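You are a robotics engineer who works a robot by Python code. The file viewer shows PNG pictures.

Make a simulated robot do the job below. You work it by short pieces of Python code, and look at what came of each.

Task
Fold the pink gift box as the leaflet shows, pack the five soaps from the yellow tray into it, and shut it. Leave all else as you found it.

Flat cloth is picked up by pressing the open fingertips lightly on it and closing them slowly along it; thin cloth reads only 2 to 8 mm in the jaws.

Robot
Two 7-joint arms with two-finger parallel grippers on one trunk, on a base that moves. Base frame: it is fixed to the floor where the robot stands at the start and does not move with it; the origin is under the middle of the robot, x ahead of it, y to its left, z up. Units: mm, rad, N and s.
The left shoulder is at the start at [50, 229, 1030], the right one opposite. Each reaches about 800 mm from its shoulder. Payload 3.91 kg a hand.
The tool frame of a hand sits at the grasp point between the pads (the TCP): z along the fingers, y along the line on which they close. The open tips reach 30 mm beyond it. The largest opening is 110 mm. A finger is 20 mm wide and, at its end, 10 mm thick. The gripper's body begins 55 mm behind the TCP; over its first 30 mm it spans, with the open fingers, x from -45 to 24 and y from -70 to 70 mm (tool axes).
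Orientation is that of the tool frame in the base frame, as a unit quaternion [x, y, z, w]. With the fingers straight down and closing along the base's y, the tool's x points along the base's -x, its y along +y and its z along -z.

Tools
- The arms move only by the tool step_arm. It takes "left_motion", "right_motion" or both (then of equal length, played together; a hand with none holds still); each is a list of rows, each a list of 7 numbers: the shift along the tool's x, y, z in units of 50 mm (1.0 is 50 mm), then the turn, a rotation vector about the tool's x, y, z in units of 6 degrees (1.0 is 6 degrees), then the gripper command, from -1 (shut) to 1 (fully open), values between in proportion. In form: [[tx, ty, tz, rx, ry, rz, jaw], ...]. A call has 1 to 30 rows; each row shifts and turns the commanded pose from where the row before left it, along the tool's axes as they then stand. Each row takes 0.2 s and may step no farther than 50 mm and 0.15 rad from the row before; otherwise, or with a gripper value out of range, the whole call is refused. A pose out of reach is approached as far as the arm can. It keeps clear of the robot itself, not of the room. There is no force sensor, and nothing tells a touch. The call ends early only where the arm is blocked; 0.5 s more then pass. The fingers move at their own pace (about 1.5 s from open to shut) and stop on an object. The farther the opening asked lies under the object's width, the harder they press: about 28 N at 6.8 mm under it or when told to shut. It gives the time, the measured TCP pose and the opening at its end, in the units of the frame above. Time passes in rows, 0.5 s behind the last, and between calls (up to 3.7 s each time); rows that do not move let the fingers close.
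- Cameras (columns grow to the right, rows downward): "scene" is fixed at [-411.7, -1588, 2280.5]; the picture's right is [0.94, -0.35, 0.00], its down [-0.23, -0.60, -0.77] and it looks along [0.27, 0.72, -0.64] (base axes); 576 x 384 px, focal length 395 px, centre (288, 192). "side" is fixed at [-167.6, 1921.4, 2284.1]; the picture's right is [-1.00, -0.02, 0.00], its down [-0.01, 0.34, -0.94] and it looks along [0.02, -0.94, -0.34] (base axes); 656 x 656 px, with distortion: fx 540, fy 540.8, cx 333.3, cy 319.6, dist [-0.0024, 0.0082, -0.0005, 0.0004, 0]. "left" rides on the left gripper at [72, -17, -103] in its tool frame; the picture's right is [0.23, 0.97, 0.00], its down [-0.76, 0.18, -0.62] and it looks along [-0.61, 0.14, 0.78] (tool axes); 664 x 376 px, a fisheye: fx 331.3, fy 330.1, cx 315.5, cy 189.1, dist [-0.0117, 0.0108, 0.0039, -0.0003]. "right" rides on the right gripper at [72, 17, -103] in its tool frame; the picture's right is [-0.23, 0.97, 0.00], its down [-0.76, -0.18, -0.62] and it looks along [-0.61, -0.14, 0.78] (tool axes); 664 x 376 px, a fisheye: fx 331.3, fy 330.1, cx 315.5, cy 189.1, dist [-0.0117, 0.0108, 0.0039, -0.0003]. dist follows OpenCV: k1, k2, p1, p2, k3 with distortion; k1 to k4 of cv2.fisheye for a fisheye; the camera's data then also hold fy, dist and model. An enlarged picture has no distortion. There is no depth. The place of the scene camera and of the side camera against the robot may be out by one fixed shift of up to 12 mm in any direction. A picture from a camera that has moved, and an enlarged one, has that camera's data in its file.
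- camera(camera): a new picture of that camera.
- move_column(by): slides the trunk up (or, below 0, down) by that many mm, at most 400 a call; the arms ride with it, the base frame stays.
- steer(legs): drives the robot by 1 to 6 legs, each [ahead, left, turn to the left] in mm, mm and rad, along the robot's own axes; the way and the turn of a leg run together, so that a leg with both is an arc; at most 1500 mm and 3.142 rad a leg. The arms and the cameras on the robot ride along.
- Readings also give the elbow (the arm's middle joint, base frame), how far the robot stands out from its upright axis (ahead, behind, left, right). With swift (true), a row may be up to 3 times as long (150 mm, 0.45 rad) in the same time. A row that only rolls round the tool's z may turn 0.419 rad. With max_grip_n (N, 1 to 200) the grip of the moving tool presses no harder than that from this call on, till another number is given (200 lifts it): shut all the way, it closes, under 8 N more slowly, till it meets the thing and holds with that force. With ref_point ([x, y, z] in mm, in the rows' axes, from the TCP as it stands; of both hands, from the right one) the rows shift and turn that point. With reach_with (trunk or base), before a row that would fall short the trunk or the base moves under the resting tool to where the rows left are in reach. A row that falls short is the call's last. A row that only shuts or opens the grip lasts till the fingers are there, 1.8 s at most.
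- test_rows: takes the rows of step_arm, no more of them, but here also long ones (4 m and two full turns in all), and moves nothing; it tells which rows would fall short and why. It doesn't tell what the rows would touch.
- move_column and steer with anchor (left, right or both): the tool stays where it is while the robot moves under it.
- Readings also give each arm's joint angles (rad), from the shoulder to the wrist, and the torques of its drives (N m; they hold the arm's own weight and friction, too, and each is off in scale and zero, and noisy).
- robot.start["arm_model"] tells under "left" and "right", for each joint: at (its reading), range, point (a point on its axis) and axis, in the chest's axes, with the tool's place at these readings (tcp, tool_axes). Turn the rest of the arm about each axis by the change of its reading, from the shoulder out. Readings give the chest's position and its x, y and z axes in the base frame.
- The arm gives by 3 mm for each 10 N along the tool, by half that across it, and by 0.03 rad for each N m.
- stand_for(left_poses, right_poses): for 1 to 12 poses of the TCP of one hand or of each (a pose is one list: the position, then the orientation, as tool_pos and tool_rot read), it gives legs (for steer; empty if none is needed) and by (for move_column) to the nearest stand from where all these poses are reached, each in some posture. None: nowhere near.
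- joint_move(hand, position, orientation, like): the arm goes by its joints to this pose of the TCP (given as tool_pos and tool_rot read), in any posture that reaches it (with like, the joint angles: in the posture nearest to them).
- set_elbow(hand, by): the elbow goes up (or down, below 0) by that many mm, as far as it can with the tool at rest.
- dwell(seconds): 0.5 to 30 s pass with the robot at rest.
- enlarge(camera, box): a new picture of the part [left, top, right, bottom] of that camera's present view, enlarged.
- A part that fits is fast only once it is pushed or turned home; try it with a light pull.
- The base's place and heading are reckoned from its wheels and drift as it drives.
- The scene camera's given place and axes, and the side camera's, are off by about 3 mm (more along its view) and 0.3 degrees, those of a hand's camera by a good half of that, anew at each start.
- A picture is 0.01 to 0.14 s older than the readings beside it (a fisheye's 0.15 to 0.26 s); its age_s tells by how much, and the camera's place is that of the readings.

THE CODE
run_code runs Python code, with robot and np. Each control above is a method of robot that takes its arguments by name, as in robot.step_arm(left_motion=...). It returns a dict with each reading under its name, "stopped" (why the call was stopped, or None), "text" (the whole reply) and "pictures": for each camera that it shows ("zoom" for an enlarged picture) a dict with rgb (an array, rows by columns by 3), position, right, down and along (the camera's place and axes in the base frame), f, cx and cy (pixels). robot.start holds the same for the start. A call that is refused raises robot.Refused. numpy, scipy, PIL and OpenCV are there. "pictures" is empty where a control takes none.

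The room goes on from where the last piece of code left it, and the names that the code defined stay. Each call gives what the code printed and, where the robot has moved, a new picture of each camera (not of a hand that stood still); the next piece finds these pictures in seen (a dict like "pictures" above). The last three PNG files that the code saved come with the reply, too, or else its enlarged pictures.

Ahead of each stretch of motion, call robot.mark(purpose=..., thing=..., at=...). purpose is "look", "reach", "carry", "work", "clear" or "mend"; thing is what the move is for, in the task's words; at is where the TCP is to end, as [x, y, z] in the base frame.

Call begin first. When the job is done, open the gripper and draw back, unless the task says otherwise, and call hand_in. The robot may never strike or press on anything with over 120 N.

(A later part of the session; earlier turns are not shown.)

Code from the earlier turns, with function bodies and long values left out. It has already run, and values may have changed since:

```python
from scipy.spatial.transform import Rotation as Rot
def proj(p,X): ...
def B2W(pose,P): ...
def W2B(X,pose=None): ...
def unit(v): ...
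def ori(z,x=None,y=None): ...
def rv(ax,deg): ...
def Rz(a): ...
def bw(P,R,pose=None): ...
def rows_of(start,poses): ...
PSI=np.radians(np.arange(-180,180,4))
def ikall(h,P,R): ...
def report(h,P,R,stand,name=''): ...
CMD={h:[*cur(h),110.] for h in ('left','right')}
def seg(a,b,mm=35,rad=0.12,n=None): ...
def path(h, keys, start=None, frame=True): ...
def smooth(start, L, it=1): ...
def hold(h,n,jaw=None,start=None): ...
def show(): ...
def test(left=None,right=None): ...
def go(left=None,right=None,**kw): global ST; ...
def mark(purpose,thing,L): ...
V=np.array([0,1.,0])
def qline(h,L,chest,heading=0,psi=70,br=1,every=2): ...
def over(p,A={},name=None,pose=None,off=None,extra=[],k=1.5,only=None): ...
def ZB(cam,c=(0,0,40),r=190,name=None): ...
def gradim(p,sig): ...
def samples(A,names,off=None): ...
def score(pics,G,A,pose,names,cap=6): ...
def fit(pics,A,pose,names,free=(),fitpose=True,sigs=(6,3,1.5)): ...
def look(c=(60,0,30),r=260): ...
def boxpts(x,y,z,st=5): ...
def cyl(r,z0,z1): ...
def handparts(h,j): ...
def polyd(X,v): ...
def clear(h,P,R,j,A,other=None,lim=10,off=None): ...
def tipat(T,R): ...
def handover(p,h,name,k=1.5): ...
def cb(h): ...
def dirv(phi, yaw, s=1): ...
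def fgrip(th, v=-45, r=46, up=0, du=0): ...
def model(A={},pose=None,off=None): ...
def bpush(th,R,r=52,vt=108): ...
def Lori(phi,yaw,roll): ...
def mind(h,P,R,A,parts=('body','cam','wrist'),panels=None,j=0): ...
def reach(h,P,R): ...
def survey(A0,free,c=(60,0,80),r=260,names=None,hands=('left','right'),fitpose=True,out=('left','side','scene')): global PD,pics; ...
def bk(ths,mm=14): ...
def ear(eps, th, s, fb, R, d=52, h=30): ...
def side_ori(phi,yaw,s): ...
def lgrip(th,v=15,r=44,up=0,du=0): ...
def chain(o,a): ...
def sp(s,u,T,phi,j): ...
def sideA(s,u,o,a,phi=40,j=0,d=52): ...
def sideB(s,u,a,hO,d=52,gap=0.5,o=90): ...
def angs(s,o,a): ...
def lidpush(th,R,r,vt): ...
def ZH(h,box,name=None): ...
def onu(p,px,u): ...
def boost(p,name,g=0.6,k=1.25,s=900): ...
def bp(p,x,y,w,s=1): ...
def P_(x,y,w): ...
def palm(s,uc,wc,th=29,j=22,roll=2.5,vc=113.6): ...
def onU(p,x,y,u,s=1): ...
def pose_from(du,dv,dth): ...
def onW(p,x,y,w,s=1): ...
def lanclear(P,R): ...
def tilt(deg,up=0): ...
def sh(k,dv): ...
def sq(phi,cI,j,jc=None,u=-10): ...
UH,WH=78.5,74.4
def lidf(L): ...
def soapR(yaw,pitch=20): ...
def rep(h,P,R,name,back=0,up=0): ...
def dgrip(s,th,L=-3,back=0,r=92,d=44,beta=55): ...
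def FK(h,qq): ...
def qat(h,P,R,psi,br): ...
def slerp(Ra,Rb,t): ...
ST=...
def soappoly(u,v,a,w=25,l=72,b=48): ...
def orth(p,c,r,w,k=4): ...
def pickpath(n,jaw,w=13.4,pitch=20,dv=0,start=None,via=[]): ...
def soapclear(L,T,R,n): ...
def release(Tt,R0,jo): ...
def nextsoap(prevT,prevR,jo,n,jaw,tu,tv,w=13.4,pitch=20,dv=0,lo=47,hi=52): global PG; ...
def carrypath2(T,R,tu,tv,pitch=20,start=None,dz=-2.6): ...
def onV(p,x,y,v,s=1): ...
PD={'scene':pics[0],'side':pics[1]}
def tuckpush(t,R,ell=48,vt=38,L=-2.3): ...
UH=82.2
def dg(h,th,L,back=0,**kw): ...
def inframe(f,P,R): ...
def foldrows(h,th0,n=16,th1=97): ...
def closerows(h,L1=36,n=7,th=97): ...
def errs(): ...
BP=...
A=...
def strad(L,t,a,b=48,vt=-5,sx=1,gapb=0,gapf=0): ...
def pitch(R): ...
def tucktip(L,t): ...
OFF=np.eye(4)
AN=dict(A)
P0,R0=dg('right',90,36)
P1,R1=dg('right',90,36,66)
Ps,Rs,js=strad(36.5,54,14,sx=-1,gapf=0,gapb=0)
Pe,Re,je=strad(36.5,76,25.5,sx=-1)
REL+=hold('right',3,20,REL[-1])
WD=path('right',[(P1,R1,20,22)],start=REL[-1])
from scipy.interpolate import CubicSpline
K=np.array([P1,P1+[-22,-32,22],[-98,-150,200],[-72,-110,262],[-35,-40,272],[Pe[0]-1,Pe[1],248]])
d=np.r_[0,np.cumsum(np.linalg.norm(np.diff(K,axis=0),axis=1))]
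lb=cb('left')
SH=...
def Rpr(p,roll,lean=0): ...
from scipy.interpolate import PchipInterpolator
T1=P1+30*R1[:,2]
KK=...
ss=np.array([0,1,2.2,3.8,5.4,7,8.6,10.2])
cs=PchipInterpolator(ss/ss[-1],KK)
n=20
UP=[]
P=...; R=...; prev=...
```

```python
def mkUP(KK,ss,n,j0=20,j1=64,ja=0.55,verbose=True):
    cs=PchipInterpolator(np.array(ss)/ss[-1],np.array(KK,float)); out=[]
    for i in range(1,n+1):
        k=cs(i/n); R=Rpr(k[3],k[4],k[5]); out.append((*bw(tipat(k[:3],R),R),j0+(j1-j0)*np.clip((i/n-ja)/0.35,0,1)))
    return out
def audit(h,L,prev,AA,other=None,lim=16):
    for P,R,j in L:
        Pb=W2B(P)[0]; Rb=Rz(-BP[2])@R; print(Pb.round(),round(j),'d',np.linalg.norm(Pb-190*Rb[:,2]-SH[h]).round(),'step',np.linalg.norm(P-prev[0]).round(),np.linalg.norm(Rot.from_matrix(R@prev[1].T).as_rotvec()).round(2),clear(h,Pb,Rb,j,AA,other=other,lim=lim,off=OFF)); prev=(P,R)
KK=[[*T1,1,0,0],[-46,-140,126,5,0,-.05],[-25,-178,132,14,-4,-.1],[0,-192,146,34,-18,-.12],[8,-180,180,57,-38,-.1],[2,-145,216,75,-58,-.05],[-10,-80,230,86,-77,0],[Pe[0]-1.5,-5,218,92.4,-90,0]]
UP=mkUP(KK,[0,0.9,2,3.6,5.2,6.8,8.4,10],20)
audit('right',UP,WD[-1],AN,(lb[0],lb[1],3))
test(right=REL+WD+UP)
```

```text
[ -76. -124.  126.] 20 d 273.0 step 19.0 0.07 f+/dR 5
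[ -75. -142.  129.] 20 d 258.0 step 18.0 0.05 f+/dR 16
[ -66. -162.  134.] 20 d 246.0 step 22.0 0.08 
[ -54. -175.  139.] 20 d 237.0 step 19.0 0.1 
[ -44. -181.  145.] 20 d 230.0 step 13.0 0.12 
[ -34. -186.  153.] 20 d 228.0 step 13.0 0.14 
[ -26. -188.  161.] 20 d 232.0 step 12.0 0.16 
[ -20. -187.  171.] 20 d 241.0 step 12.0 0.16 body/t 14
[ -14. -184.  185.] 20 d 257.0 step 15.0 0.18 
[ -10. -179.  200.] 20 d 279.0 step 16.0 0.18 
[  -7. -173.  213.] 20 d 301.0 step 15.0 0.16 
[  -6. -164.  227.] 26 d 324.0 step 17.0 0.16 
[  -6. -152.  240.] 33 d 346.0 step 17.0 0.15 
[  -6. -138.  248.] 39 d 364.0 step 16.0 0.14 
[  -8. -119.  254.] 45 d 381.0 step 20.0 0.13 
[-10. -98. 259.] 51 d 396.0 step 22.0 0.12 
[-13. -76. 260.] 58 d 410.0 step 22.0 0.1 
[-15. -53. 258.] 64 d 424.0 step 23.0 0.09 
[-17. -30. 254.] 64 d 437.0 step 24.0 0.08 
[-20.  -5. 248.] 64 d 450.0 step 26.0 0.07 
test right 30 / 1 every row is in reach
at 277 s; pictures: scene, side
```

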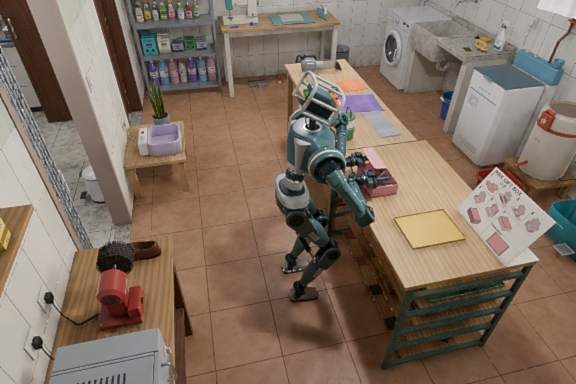

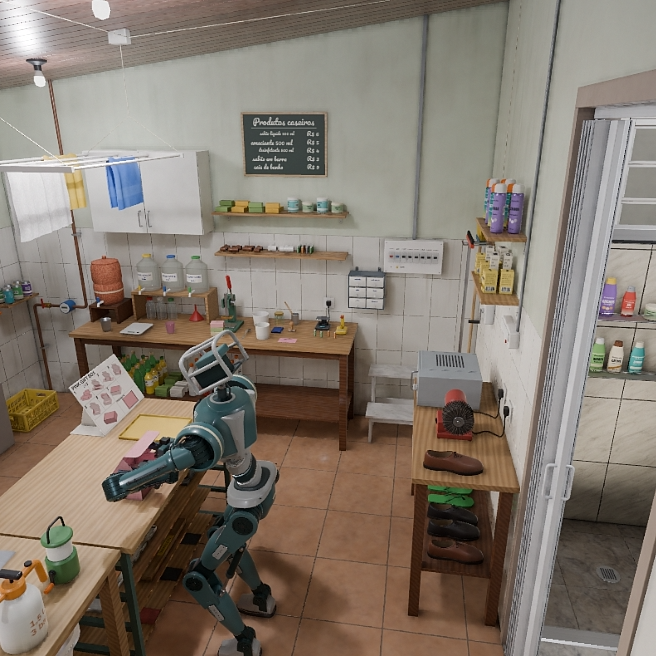

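```python
P1,R1=dg('right',90,36,71); T1=P1+30*R1[:,2]
WD=path('right',[(P1,R1,20,24)],start=REL[-1])
KK=[[*T1,1,0,0],[-49,-140,126,4,0,-.05],[-22,-180,132,12,-4,-.1],[10,-194,146,32,-18,-.14],[16,-182,180,56,-38,-.12],[6,-146,216,75,-58,-.05],[-10,-80,230,86,-77,0],[Pe[0]-1.5,-5,218,92.4,-90,0]]
UP=mkUP(KK,[0,0.7,1.7,3.5,5.6,7.3,8.7,10],22)
audit('right',UP,WD[-1],AN,(lb[0],lb[1],3))
ok=test(right=WD+UP)
mark('clear','right dust flap of the pink gift box',WD)
go(right=REL)
ZB('scene',(20,-40,100),140,'a.png'); ZB('side',(20,0,100),200,'b.png')
```

```text
[ -79. -128.  126.] 20 d 271.0 step 23.0 0.07 f+/dR 8
[ -77. -148.  130.] 20 d 256.0 step 21.0 0.05 
[ -62. -168.  135.] 20 d 246.0 step 25.0 0.08 
[ -48. -179.  140.] 20 d 241.0 step 18.0 0.09 
[ -38. -184.  145.] 20 d 237.0 step 13.0 0.1 
[ -27. -187.  151.] 20 d 237.0 step 12.0 0.12 
[ -19. -189.  157.] 20 d 239.0 step 11.0 0.12 
[ -14. -190.  164.] 20 d 243.0 step 8.0 0.12 body/t 14
[ -10. -189.  172.] 20 d 249.0 step 9.0 0.12 body/t 14
[  -7. -186.  181.] 20 d 259.0 step 10.0 0.12 
[  -4. -183.  191.] 20 d 272.0 step 11.0 0.13 
[  -1. -180.  202.] 20 d 288.0 step 11.0 0.13 
[   0. -175.  212.] 25 d 305.0 step 12.0 0.13 
[   1. -167.  224.] 31 d 324.0 step 14.0 0.14 
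[  -0. -157.  236.] 37 d 342.0 step 15.0 0.14 
[  -2. -145.  245.] 42 d 360.0 step 15.0 0.13 
[  -4. -129.  251.] 48 d 375.0 step 18.0 0.13 
[  -8. -107.  257.] 54 d 391.0 step 23.0 0.13 
[-12. -83. 260.] 59 d 405.0 step 24.0 0.12 
[-15. -59. 259.] 64 d 420.0 step 25.0 0.1 
[-17. -33. 255.] 64 d 435.0 step 27.0 0.09 
[-20.  -5. 248.] 64 d 450.0 step 29.0 0.08 
test right 25 / 1 every row is in reach
left B [ -8.2 102.5 123.9] err [-1.  -0.9  0.7] [ 0.1 -0.3 -0.1] jaw 2.3 q [ 1.23  0.48 -2.13  2.14 -0.55 -1.97  2.05] elb [-126.  348.  244.]
right B [  -7.1 -104.7  123.6] err [0.4 0.5 0.6] [-0.   0.1 -0.1] jaw 20.7 q [ 0.64  0.63 -1.52  2.15 -0.92 -1.51  1.58] elb [-228. -403.  140.]
t 278.3 base [294.1, 7.5, -0.138] chest [294.7, 9.9, 1149.9]
at 278 s; pictures: scene, right, side, a.png, b.png
```

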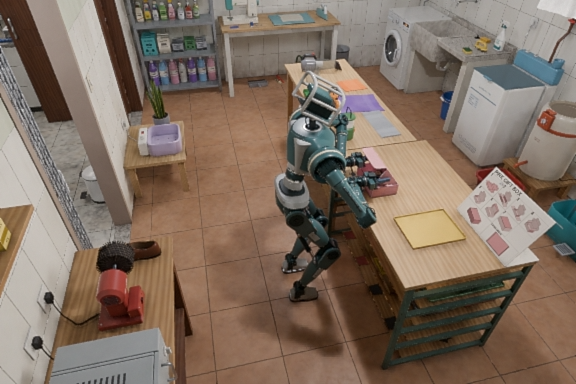

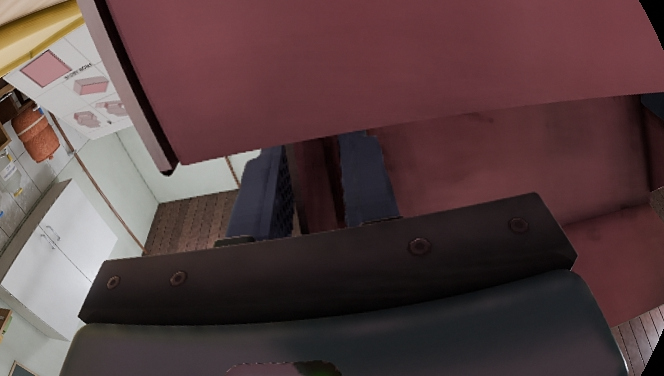

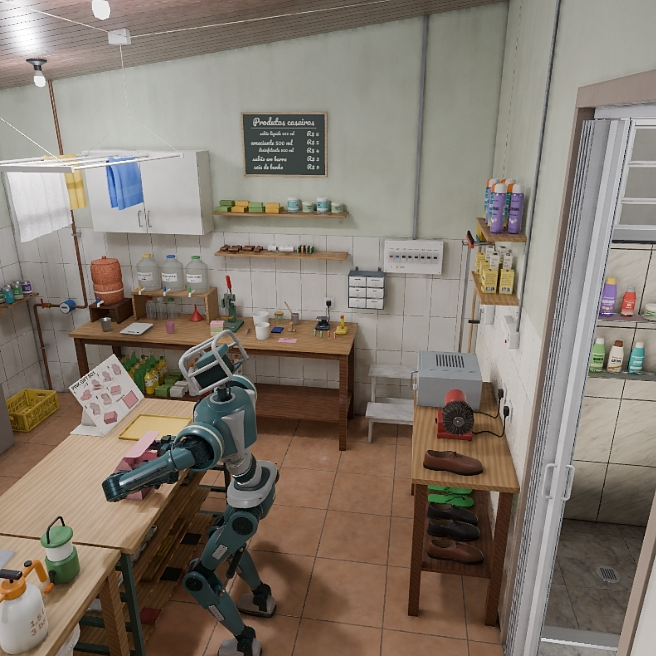

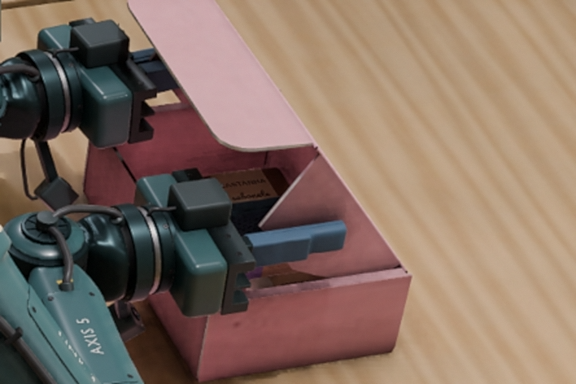

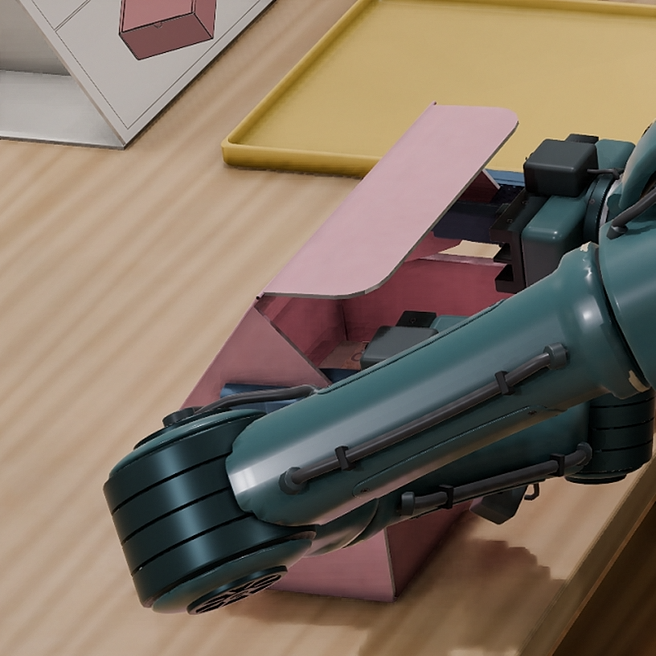

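```python
p=ZH('right',[240,110,400,250]); boost(p,'a.png',0.55,1.3,800)
p2=ZB('scene',(20,-110,90),62); boost(p2,'b.png',0.8,1.1,1000)
for v in (-104,-107,-110,-113):
    print(v, proj(p,B2W(BP,[[-40.3,v,133],[-20,v,105]])).round()*800/p['rgb'].shape[1])
```

```text
-104 [[426.51 757.83]
 [330.12 253.01]]
-107 [[383.13 765.06]
 [286.75 261.45]]
-110 [[339.76 771.08]
 [243.37 269.88]]
-113 [[297.59 778.31]
 [200.   279.52]]
at 278 s; pictures: a.png, b.png
```

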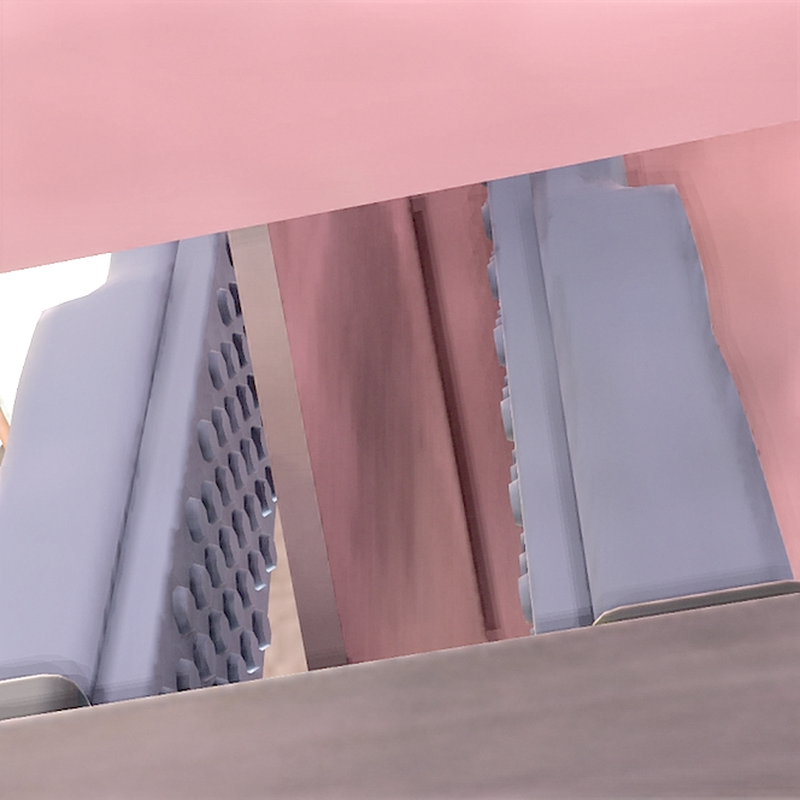

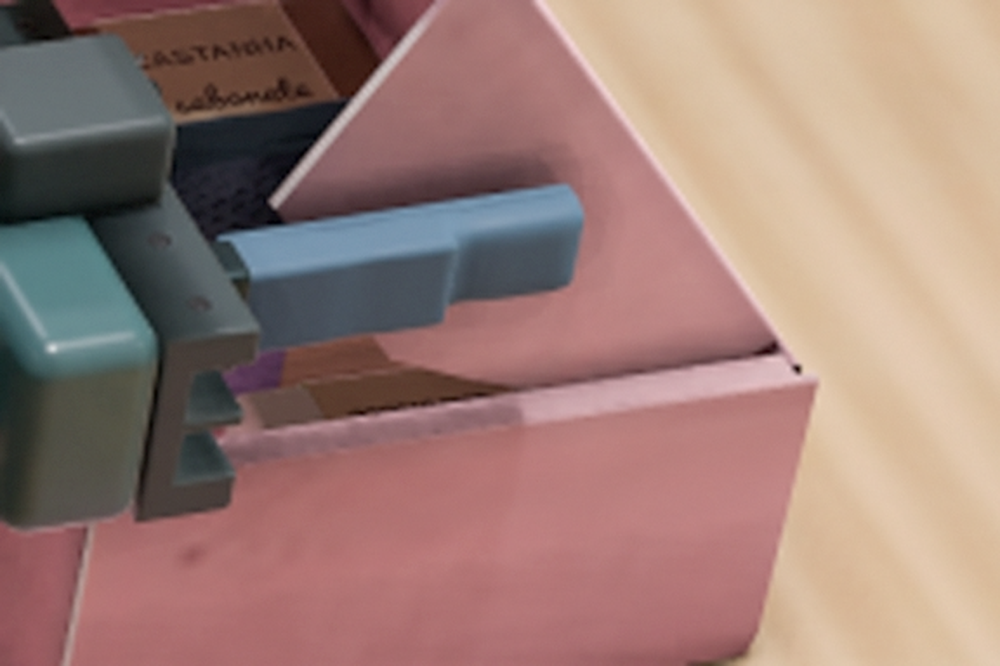

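```python
L=WD+UP
ok=go(right=L[:9])
el=W2B(ST['right_elbow'])[0]
if ok and (el[2]>100 or el[0]<-230) and errs()<5:
    mark('reach','tuck flap and lid of the pink gift box',L)
    ok=go(right=L[9:])
ZB('scene',(20,0,110),170,'a.png'); ZB('side',(20,0,100),200,'b.png')
```

```text
left B [ -8.3 102.5 123.8] err [-1.1 -1.   0.6] [ 0.2 -0.3 -0.1] jaw 2.3 q [ 1.23  0.48 -2.13  2.14 -0.55 -1.97  2.05] elb [-126.  348.  244.]
right B [ -26.8 -187.6  152. ] err [ 0.4 -0.4  1.3] [0.  0.1 0.4] jaw 20.7 q [ 0.75  0.87 -1.33  2.48 -0.25 -1.69  1.21] elb [-237. -463.  196.]
t 280.5 base [294.1, 7.5, -0.138] chest [294.7, 9.9, 1149.9]
left B [ -8.3 102.5 123.7] err [-1.1 -1.   0.5] [ 0.1 -0.5  0.1] jaw 2.3 q [ 1.22  0.48 -2.13  2.13 -0.56 -1.96  2.05] elb [-128.  352.  244.]
right B [-20.1  -3.9 247.1] err [-0.1  1.1 -0.9] [ 0.1 -0.   0.2] jaw 64.1 q [ 1.67  0.24 -1.42  1.62  1.72 -1.74 -0.17] elb [ -82. -292.  385.]
t 284.2 base [294.1, 7.5, -0.138] chest [295.1, 9.5, 1153.0]
at 284 s; pictures: scene, right, side, a.png, b.png
```

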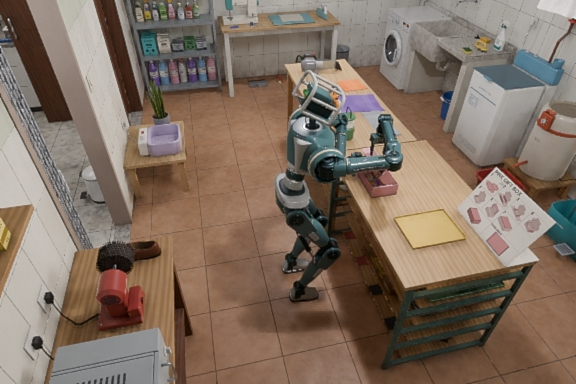

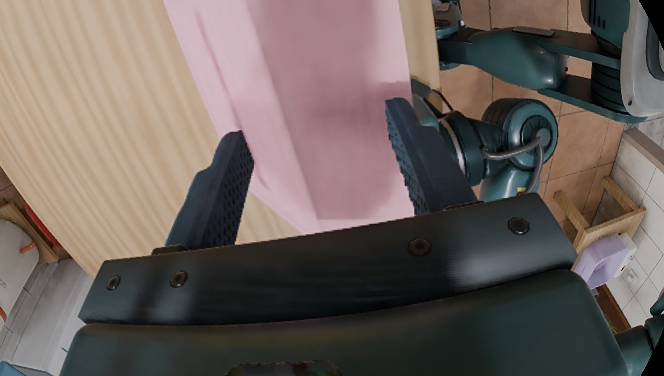

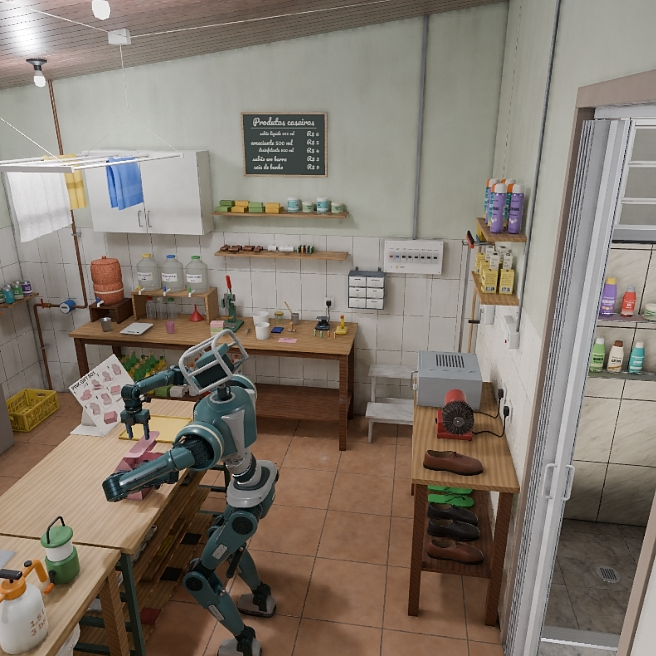

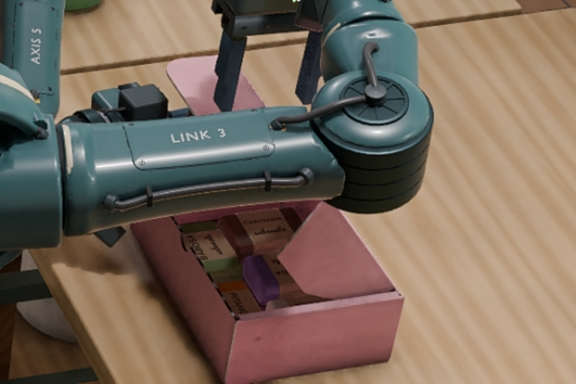

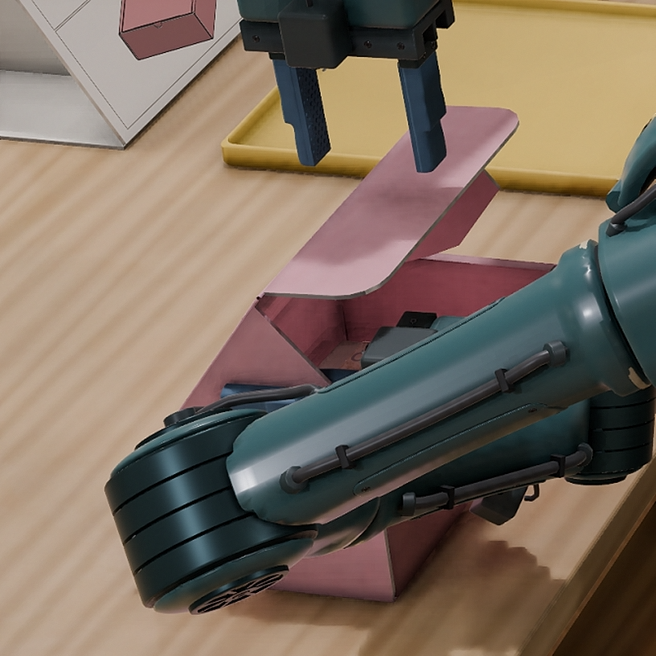

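```python
A,q=survey(AN,('lid','t','b'),c=(20,0,100),r=220,hands=('right',),out=('right','scene','side'))
pr=PD['right']
for x,y in [(408,40),(410,80),(232,20),(280,140),(318,218)]:
    print(x,y,[np.round(onW(pr,x,y,w,1),1) for w in (196,200)])
```

```text
{'f': 89.0, 'b': 84.9, 'lid': 41.5, 'ebL': 90.0, 'efL': 90.0, 'ebR': 90.0, 'efR': 90.0, 'oR': 89.0, 'mR': 84.0, 'iR': 97.0, 'oL': 89.0, 'mL': 93.0, 'iL': 88.0, 't': 49.9, 'dL': 90.0, 'dR': 89.0} pose in box frame [0.6 1.3 0. ] 0.1
408 40 [array([-74.6, -34.7, 196. ]), array([-73.5, -35.8, 200. ])]
410 80 [array([-73.2, -13.2, 196. ]), array([-72.2, -14.8, 200. ])]
232 20 [array([  4.6, -63.4, 196. ]), array([  3.7, -63.8, 200. ])]
280 140 [array([  0.6,   5.8, 196. ]), array([ -0.2,   3.7, 200. ])]
318 218 [array([ -6.7,  67.6, 196. ]), array([ -7.3,  63.9, 200. ])]
at 284 s; pictures: a.png, b.png, c.png
```

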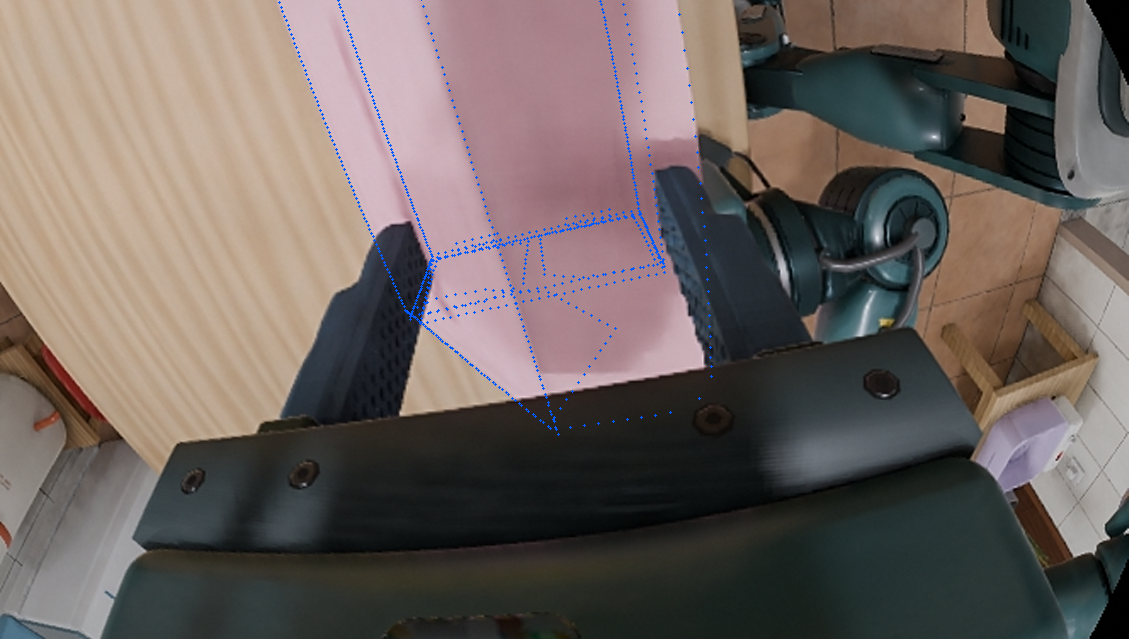

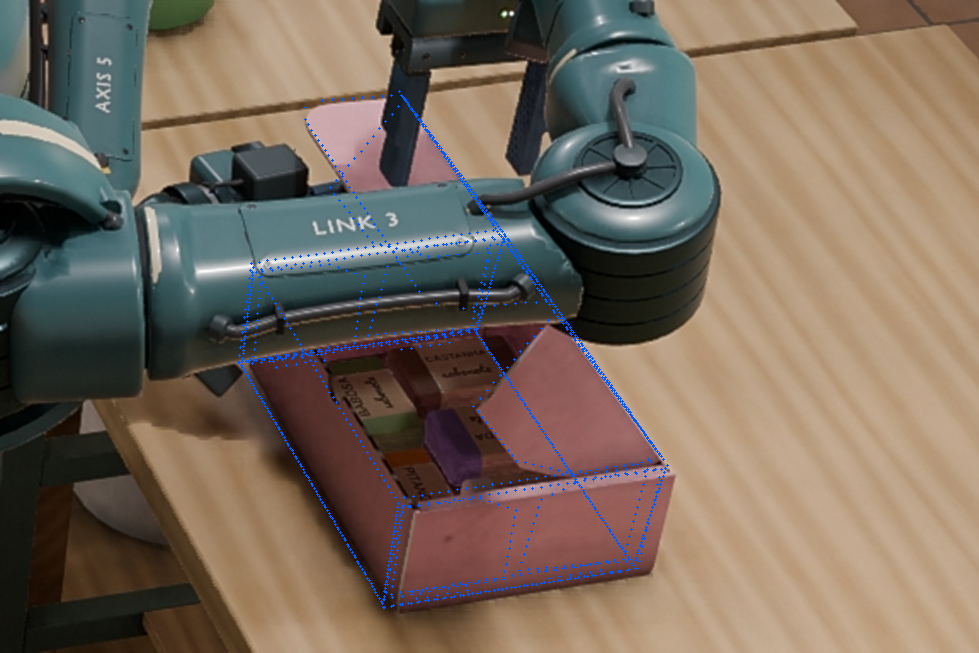

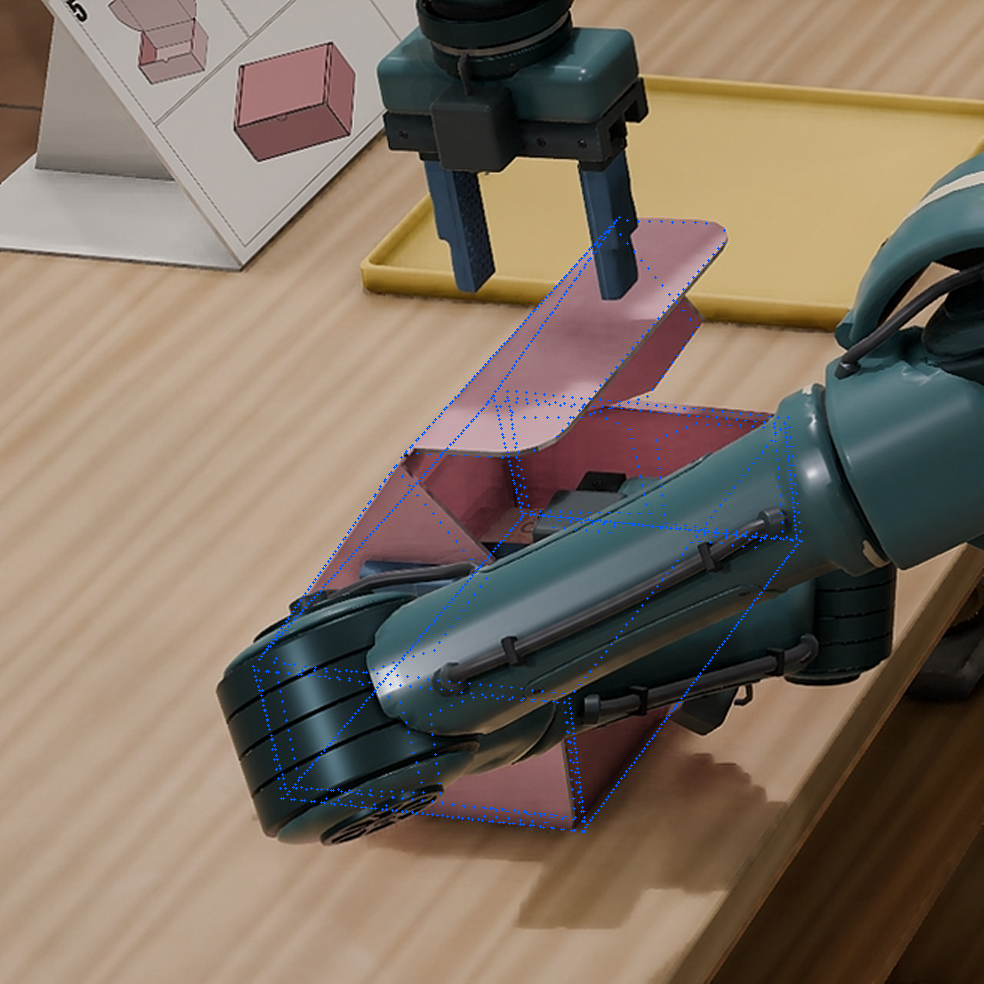

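```python
UH=82.8
Pa,Ra,ja=strad(36.5,67,20,b=49,sx=-1,gapb=0.5); print(Pa,pitch(Ra),ja)
DN=path('right',[(Pa+[0,0,14],Ra,ja,14),(Pa,Ra,ja,5)])
UH=82.2
P0l,R0l=dg('left',90,36); P1l,R1l=dg('left',90,36,71)
UH=82.8
RELl=path('left',[(P0l,R0l,0,3,0.06)]); RELl+=hold('left',3,20,RELl[-1])
WDl=path('left',[(P1l,R1l,20,24)],start=RELl[-1])
T1l=P1l+30*R1l[:,2]
KL=np.array([[*T1l,1,0,0],[-49,142,126,3,0,-.02],[-40,180,130,12,0,-.2],[-30,200,138,24,0,-.5],[-34,212,146,34,0,-.8]],float)
OUTl=mkUP(KL,[0,1,2.4,4.2,6],10,20,60,0.4)
AT=dict(AN); AT.update(t=68)
audit('left',RELl[-1:]+WDl+OUTl,tuple(CMD['left']),AT,(Pa,Ra,ja))
ok=test(left=RELl+WDl+OUTl,right=None); ok&=test(right=DN)
if ok:
    mark('work','tuck flap and lid of the pink gift box',DN)
    ok=go(right=DN)
    if ok and errs()<4:
        mark('clear','left dust flap of the pink gift box',OUTl)
        go(left=RELl)
        p=ZH('left',[240,110,400,250]); boost(p,'a.png',0.55,1.3,700)
        ZB('scene',(20,0,110),170,'b.png'); ZB('side',(20,0,110),150,'c.png')
```

```text
[-21.03  -5.   211.97] -4.534723654603013 61.58953318333882
[ -7. 109. 123.] 20 d 318.0 step 5.0 0.12 f+/dL 11, f-/lid 13, f-/dL 6, body/t 10
[-31. 109. 123.] 20 d 305.0 step 24.0 0.0 f+/dL 11, f-/dL 6
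[-55. 109. 122.] 20 d 293.0 step 24.0 0.0 f+/dL 11, f-/dL 6
[-78. 109. 122.] 20 d 283.0 step 24.0 0.0 f+/dL 14, f-/dL 11
[-79. 130. 126.] 20 d 263.0 step 21.0 0.05 f-/dL 9
[-79. 149. 129.] 20 d 249.0 step 20.0 0.04 
[-74. 169. 132.] 20 d 232.0 step 21.0 0.1 
[-69. 186. 136.] 20 d 221.0 step 18.0 0.12 
[-63. 197. 140.] 31 d 219.0 step 13.0 0.11 
[-58. 206. 145.] 43 d 225.0 step 11.0 0.12 
[-55. 213. 149.] 54 d 234.0 step 9.0 0.11 
[-53. 220. 153.] 60 d 245.0 step 8.0 0.1 
[-52. 226. 156.] 60 d 258.0 step 7.0 0.09 
[-53. 231. 159.] 60 d 269.0 step 6.0 0.08 
test left 19 / 1 left hand would fall short: row 13, 14, 15, 16, 17, 18, 19 (row 13: joint 4 at its end (1 is at the shoulder); short by 7.0 mm and 0.052 rad; another posture of the arm reaches the last pose; with reach_with the robot looks for a place from which the rows are in reach)
test right 5 / 1 every row is in reach
at 284 s; pictures: scene, side
```

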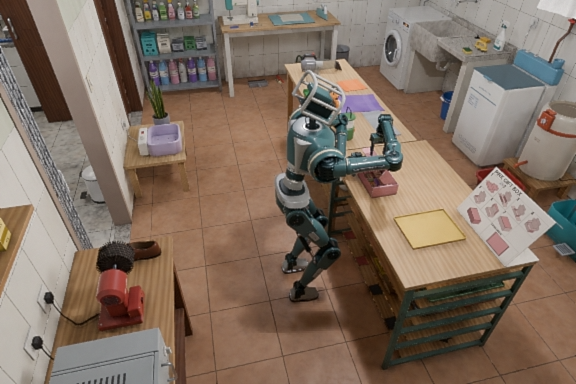

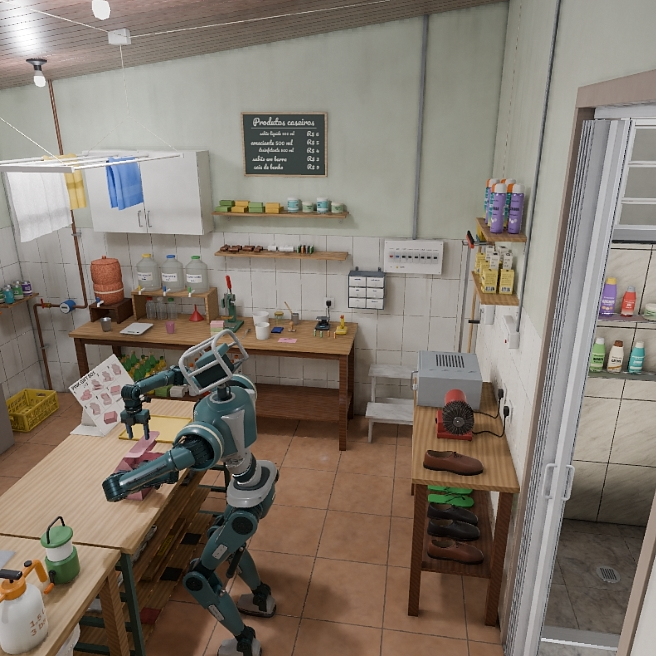

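```python
KL=np.array([[*T1l,1,0,0],[-49,142,125,1,0,-.02],[-38,178,130,4,0,-.22],[-26,196,134,13,0,-.55],[-26,206,138,26,0,-.9]],float)
OUTl=mkUP(KL,[0,0.9,2.3,4.2,6],9,20,60,0.4)
audit('left',OUTl,WDl[-1],AT,(Pa,Ra,ja))
ok=test(left=RELl+WDl+OUTl,right=None)
if ok:
    mark('work','tuck flap and lid of the pink gift box',DN)
    ok=go(right=DN)
    if ok and errs()<4:
        mark('clear','left dust flap of the pink gift box',OUTl)
        go(left=RELl)
        p=ZH('left',[240,110,400,250]); boost(p,'a.png',0.55,1.3,700)
        ZB('scene',(20,0,110),170,'b.png'); ZB('side',(20,0,110),150,'c.png')
```

```text
[-79. 135. 125.] 20 d 265.0 step 26.0 0.04 f-/dL 11
[-77. 157. 127.] 20 d 254.0 step 22.0 0.05 
[-70. 178. 131.] 20 d 246.0 step 22.0 0.11 
[-64. 191. 134.] 25 d 245.0 step 15.0 0.11 
[-57. 200. 136.] 38 d 248.0 step 12.0 0.12 
[-52. 208. 139.] 50 d 255.0 step 10.0 0.12 
[-50. 215. 142.] 60 d 264.0 step 8.0 0.12 
[-48. 221. 145.] 60 d 275.0 step 7.0 0.12 
[-46. 226. 148.] 60 d 288.0 step 6.0 0.12 
test left 18 / 1 every row is in reach
left B [ -7.7 103.7 123.7] err [-0.5  0.2  0.5] [ 0.2 -0.6  0. ] jaw 2.3 q [ 1.22  0.48 -2.13  2.13 -0.56 -1.96  2.05] elb [-125.  351.  243.]
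right B [-22.8  -4.4 212.3] err [-1.8  0.6  0.3] [-0.  -0.2  0.1] jaw 61.3 q [ 1.62  0.25 -1.47  1.63  1.7  -1.7  -0.18] elb [ -85. -292.  369.]
t 285.4 base [294.1, 7.5, -0.138] chest [295.1, 9.7, 1152.5]
left B [ -7.6 108.9 122.4] err [-0.1  0.1 -0.6] [-0.1 -0.1  0.1] jaw 20.4 q [ 1.21  0.57 -2.13  2.17 -0.65 -1.82  1.97] elb [-138.  377.  245.]
right B [-22.7  -4.7 212.7] err [-1.6  0.3  0.7] [-0.  -0.2  0.1] jaw 61.1 q [ 1.62  0.25 -1.47  1.63  1.7  -1.7  -0.18] elb [ -84. -293.  365.]
t 287.7 base [294.1, 7.5, -0.138] chest [293.8, 10.5, 1151.2]
at 288 s; pictures: scene, right, left, side, a.png, b.png, c.png
```

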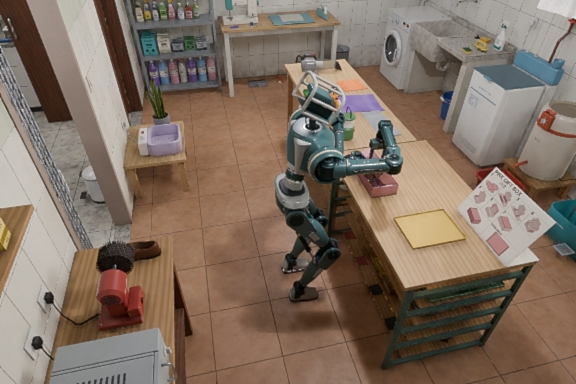

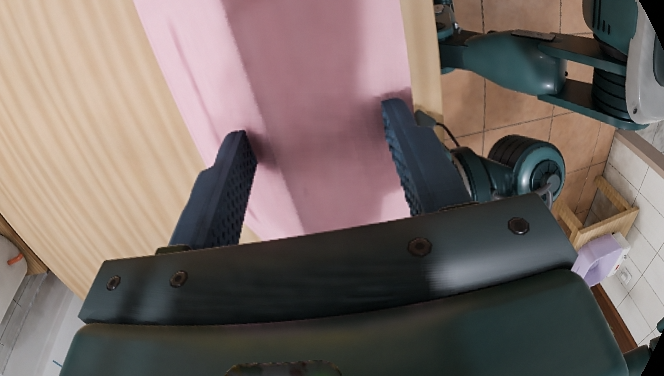

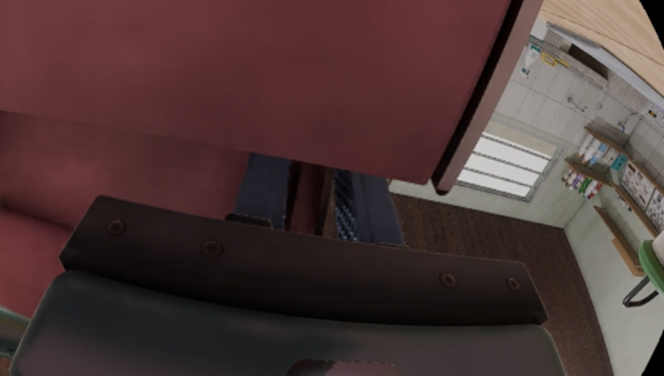

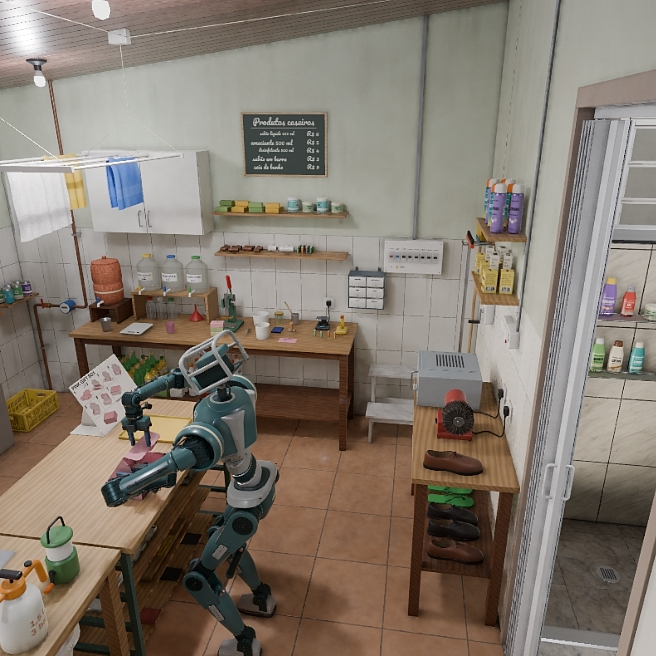

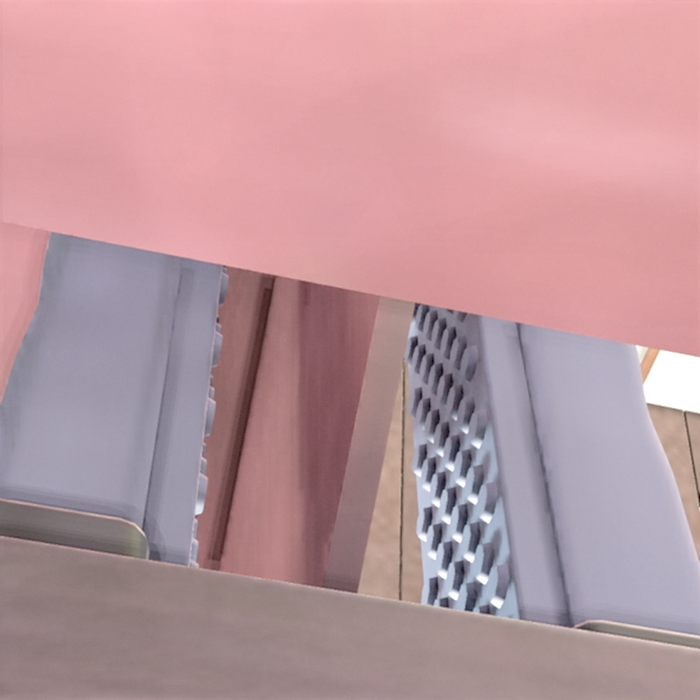

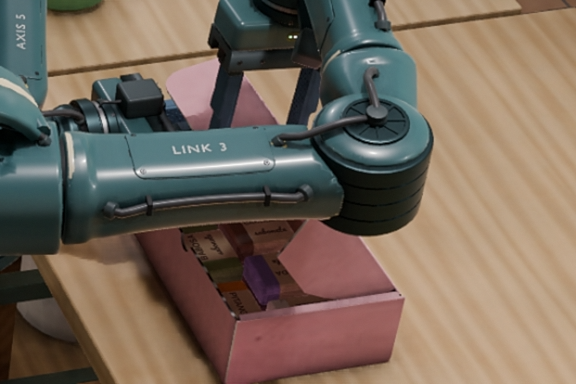

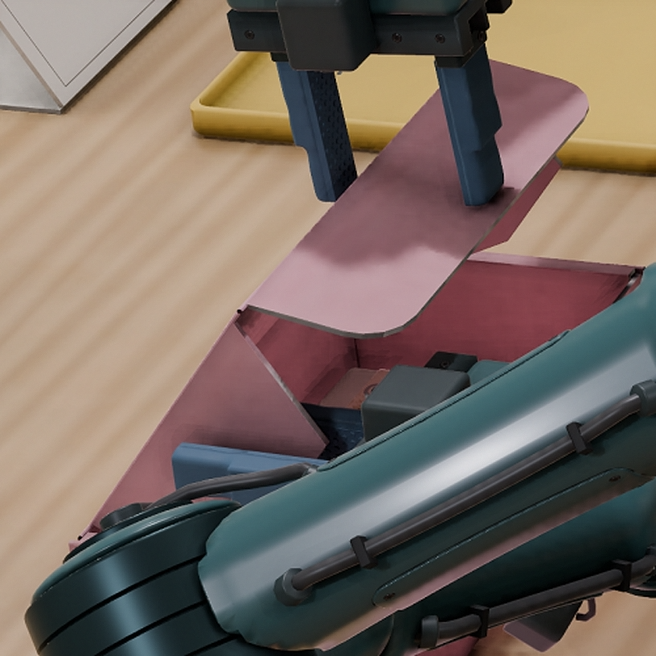

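```python
from scipy.optimize import brentq
JS=float(CMD['right'][2])
def sd(L,t,b=49,j=None):
    j=JS if j is None else j
    a=brentq(lambda a:strad(L,t,a,b=b,sx=-1)[2]-j,12,80); P,R,_=strad(L,t,a,b=b,sx=-1); return P,R,j
kt=PchipInterpolator([0,1,2,3,4,5],np.array([[36.5,67],[38,78],[41.5,88],[46.5,98],[52,106],[56,109]]))
FD=[]
for s in np.linspace(0,5,13)[1:]:
    L_,t_=kt(s); P,R,j=sd(L_,t_); FD+=[(*bw(P,R),j)]; print(round(L_,1),round(t_,1),P.round(1),round(pitch(R),1),tucktip(L_,t_).round(0))
LL=WDl+OUTl; RR=hold('right',5)+FD
ok=test(left=LL,right=RR)
if ok:
    ok=go(left=LL[:5])
    mark('work','tuck flap and lid of the pink gift box',RR)
    if ok: go(left=LL[5:],right=FD)
    ZB('scene',(0,0,80),150,'b.png'); ZB('side',(0,0,80),170,'c.png')
```

```text
36.9 71.7 [-21.7  -5.  208.1] -2.6 [-70.   0. 173.]
37.7 76.2 [-23.   -5.  204.1] -0.1 [-70.   0. 166.]
38.6 80.6 [-24.4  -5.  199.6] 2.1 [-69.   0. 158.]
40.1 84.7 [-26.2  -5.  194.2] 4.5 [-69.   0. 150.]
41.9 88.8 [-27.9  -5.  188.3] 6.7 [-68.   0. 142.]
43.9 93.1 [-29.4  -5.  181.7] 8.8 [-66.   0. 133.]
46.1 97.2 [-30.5  -5.  174.9] 10.6 [-65.   0. 124.]
48.4 101.1 [-31.3  -5.  168.1] 12.2 [-63.   0. 116.]
50.7 104.6 [-31.9  -5.  161.5] 13.7 [-61.   0. 108.]
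52.8 106.7 [-32.8  -5.  156.4] 15.1 [-60.   0. 102.]
54.5 108.2 [-33.6  -5.  152.3] 16.3 [-59.   0.  97.]
56.0 109.0 [-34.8  -5.  148.9] 17.5 [-58.   0.  93.]
test left 12 / 1 every row is in reach
test right 17 / 1 every row is in reach
left B [-78.5 156.2 128. ] err [-1.4 -0.8  0.7] [ 0.2 -0.2 -0. ] jaw 20.4 q [ 0.92  0.9  -2.01  2.41 -0.96 -1.67  1.8 ] elb [-229.  451.  220.]
right B [-22.7  -4.5 212.7] err [-1.7  0.5  0.7] [-0.  -0.2  0.1] jaw 61.8 q [ 1.62  0.25 -1.47  1.63  1.7  -1.7  -0.18] elb [ -84. -293.  365.]
t 289.1 base [294.1, 7.5, -0.138] chest [293.8, 10.6, 1151.0]
left B [-44.8 225.  148.4] err [ 1.2 -1.   0.6] [ 0.  -0.  -0.3] jaw 59.9 q [-0.63  1.44  0.13  2.29 -0.95  0.06  2.38] elb [-394.  529.  308.]
right B [-37.4  -4.9 149.1] err [-2.6  0.1  0.2] [0.1 0.1 0.3] jaw 62.0 q [ 1.59  0.29 -1.65  1.95  1.26 -1.52  0.11] elb [ -84. -306.  352.]
t 294.2 base [294.1, 7.5, -0.138] chest [293.5, 10.6, 1151.5]
at 294 s; pictures: scene, right, left, side, b.png, c.png
```

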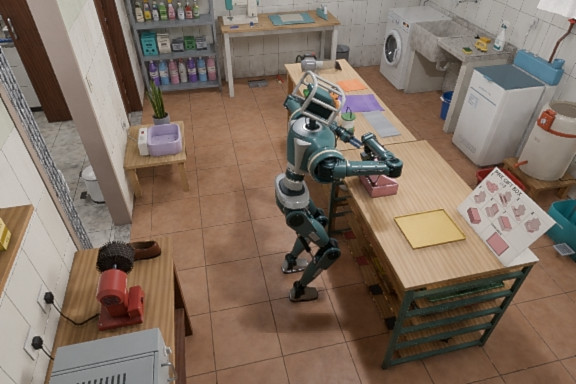

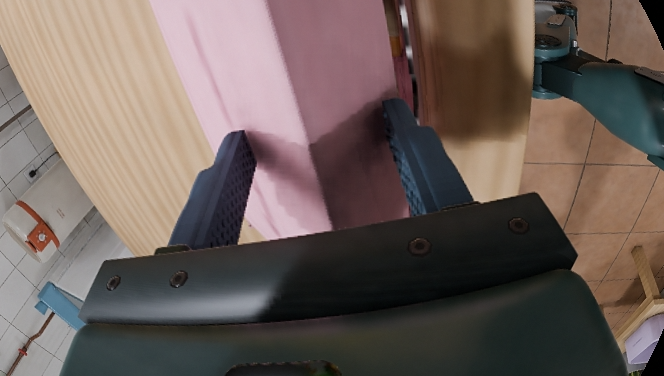

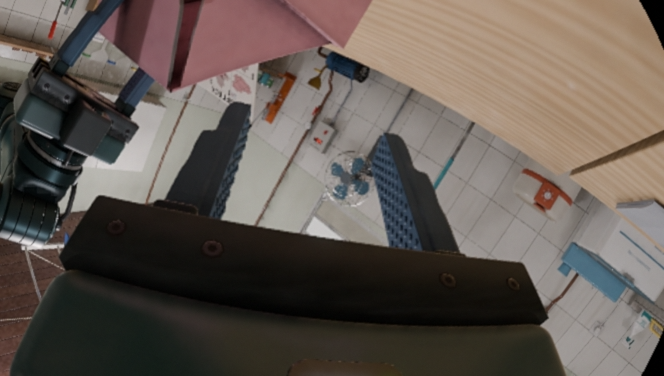

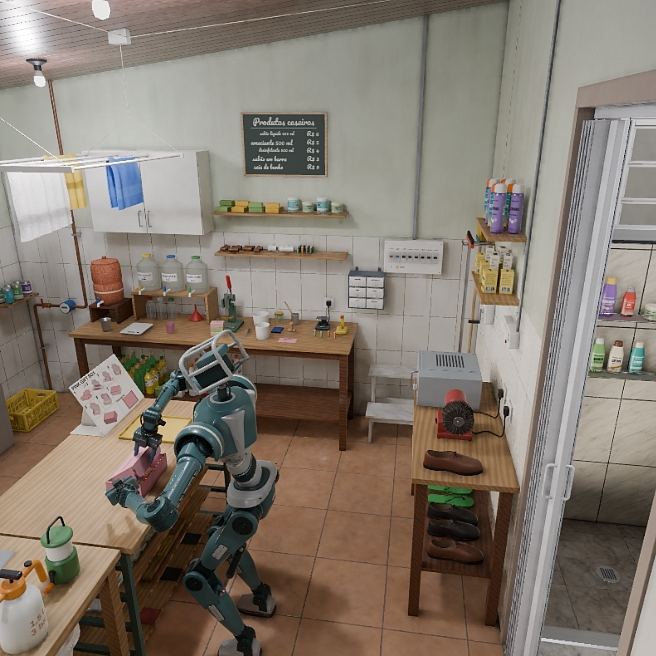

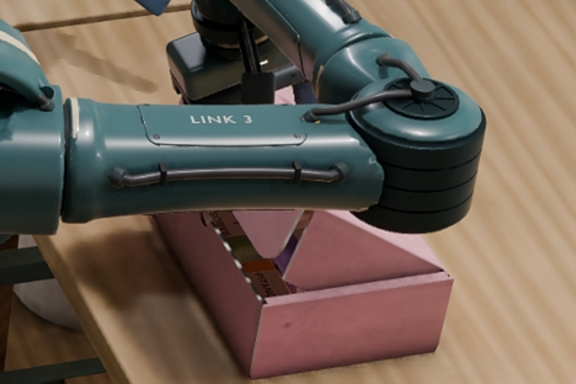

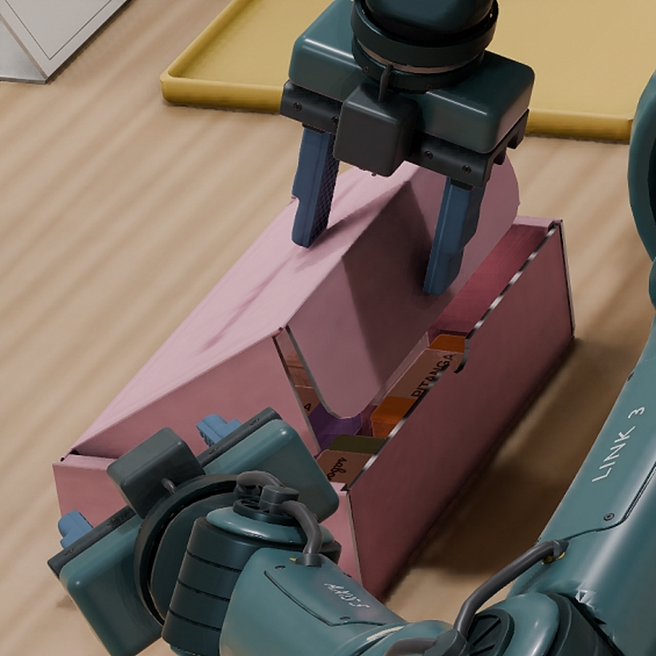

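```python
A2=dict(AN); A2.update(b=88.5,lid=57.5,t=106)
A,q=survey(A2,('lid','t'),c=(0,0,80),r=190,hands=('right','left'),out=('right','scene','side'))
p=ZH('right',[340,0,460,120]); boost(p,'a.png',0.7,1.2,720); s_=p['rgb'].shape[1]/720
for u in (-58,-62,-66): print('tip',u,(proj(p,B2W(BP,[[u,-70,93],[u,-20,93]]))/s_).round())
for u in (-68,-71,-74): print('rim',u,(proj(p,B2W(BP,[[u,-70,74.5],[u,-20,74.5]]))/s_).round())
pz=p
```

```text
{'f': 89.0, 'b': 88.5, 'lid': 57.2, 'ebL': 90.0, 'efL': 90.0, 'ebR': 90.0, 'efR': 90.0, 'oR': 89.0, 'mR': 84.0, 'iR': 97.0, 'oL': 89.0, 'mL': 93.0, 'iL': 88.0, 't': 105.5, 'dL': 90.0, 'dR': 89.0} pose in box frame [3.7 1.  0. ] 0.17
tip -58 [[ 176. -102.]
 [ 232.  505.]]
tip -62 [[ 226. -115.]
 [ 272.  500.]]
tip -66 [[ 277. -129.]
 [ 313.  495.]]
rim -68 [[ 325. -155.]
 [ 349.  426.]]
rim -71 [[ 361. -164.]
 [ 378.  423.]]
rim -74 [[ 397. -174.]
 [ 408.  419.]]
at 294 s; pictures: b.png, c.png, a.png
```

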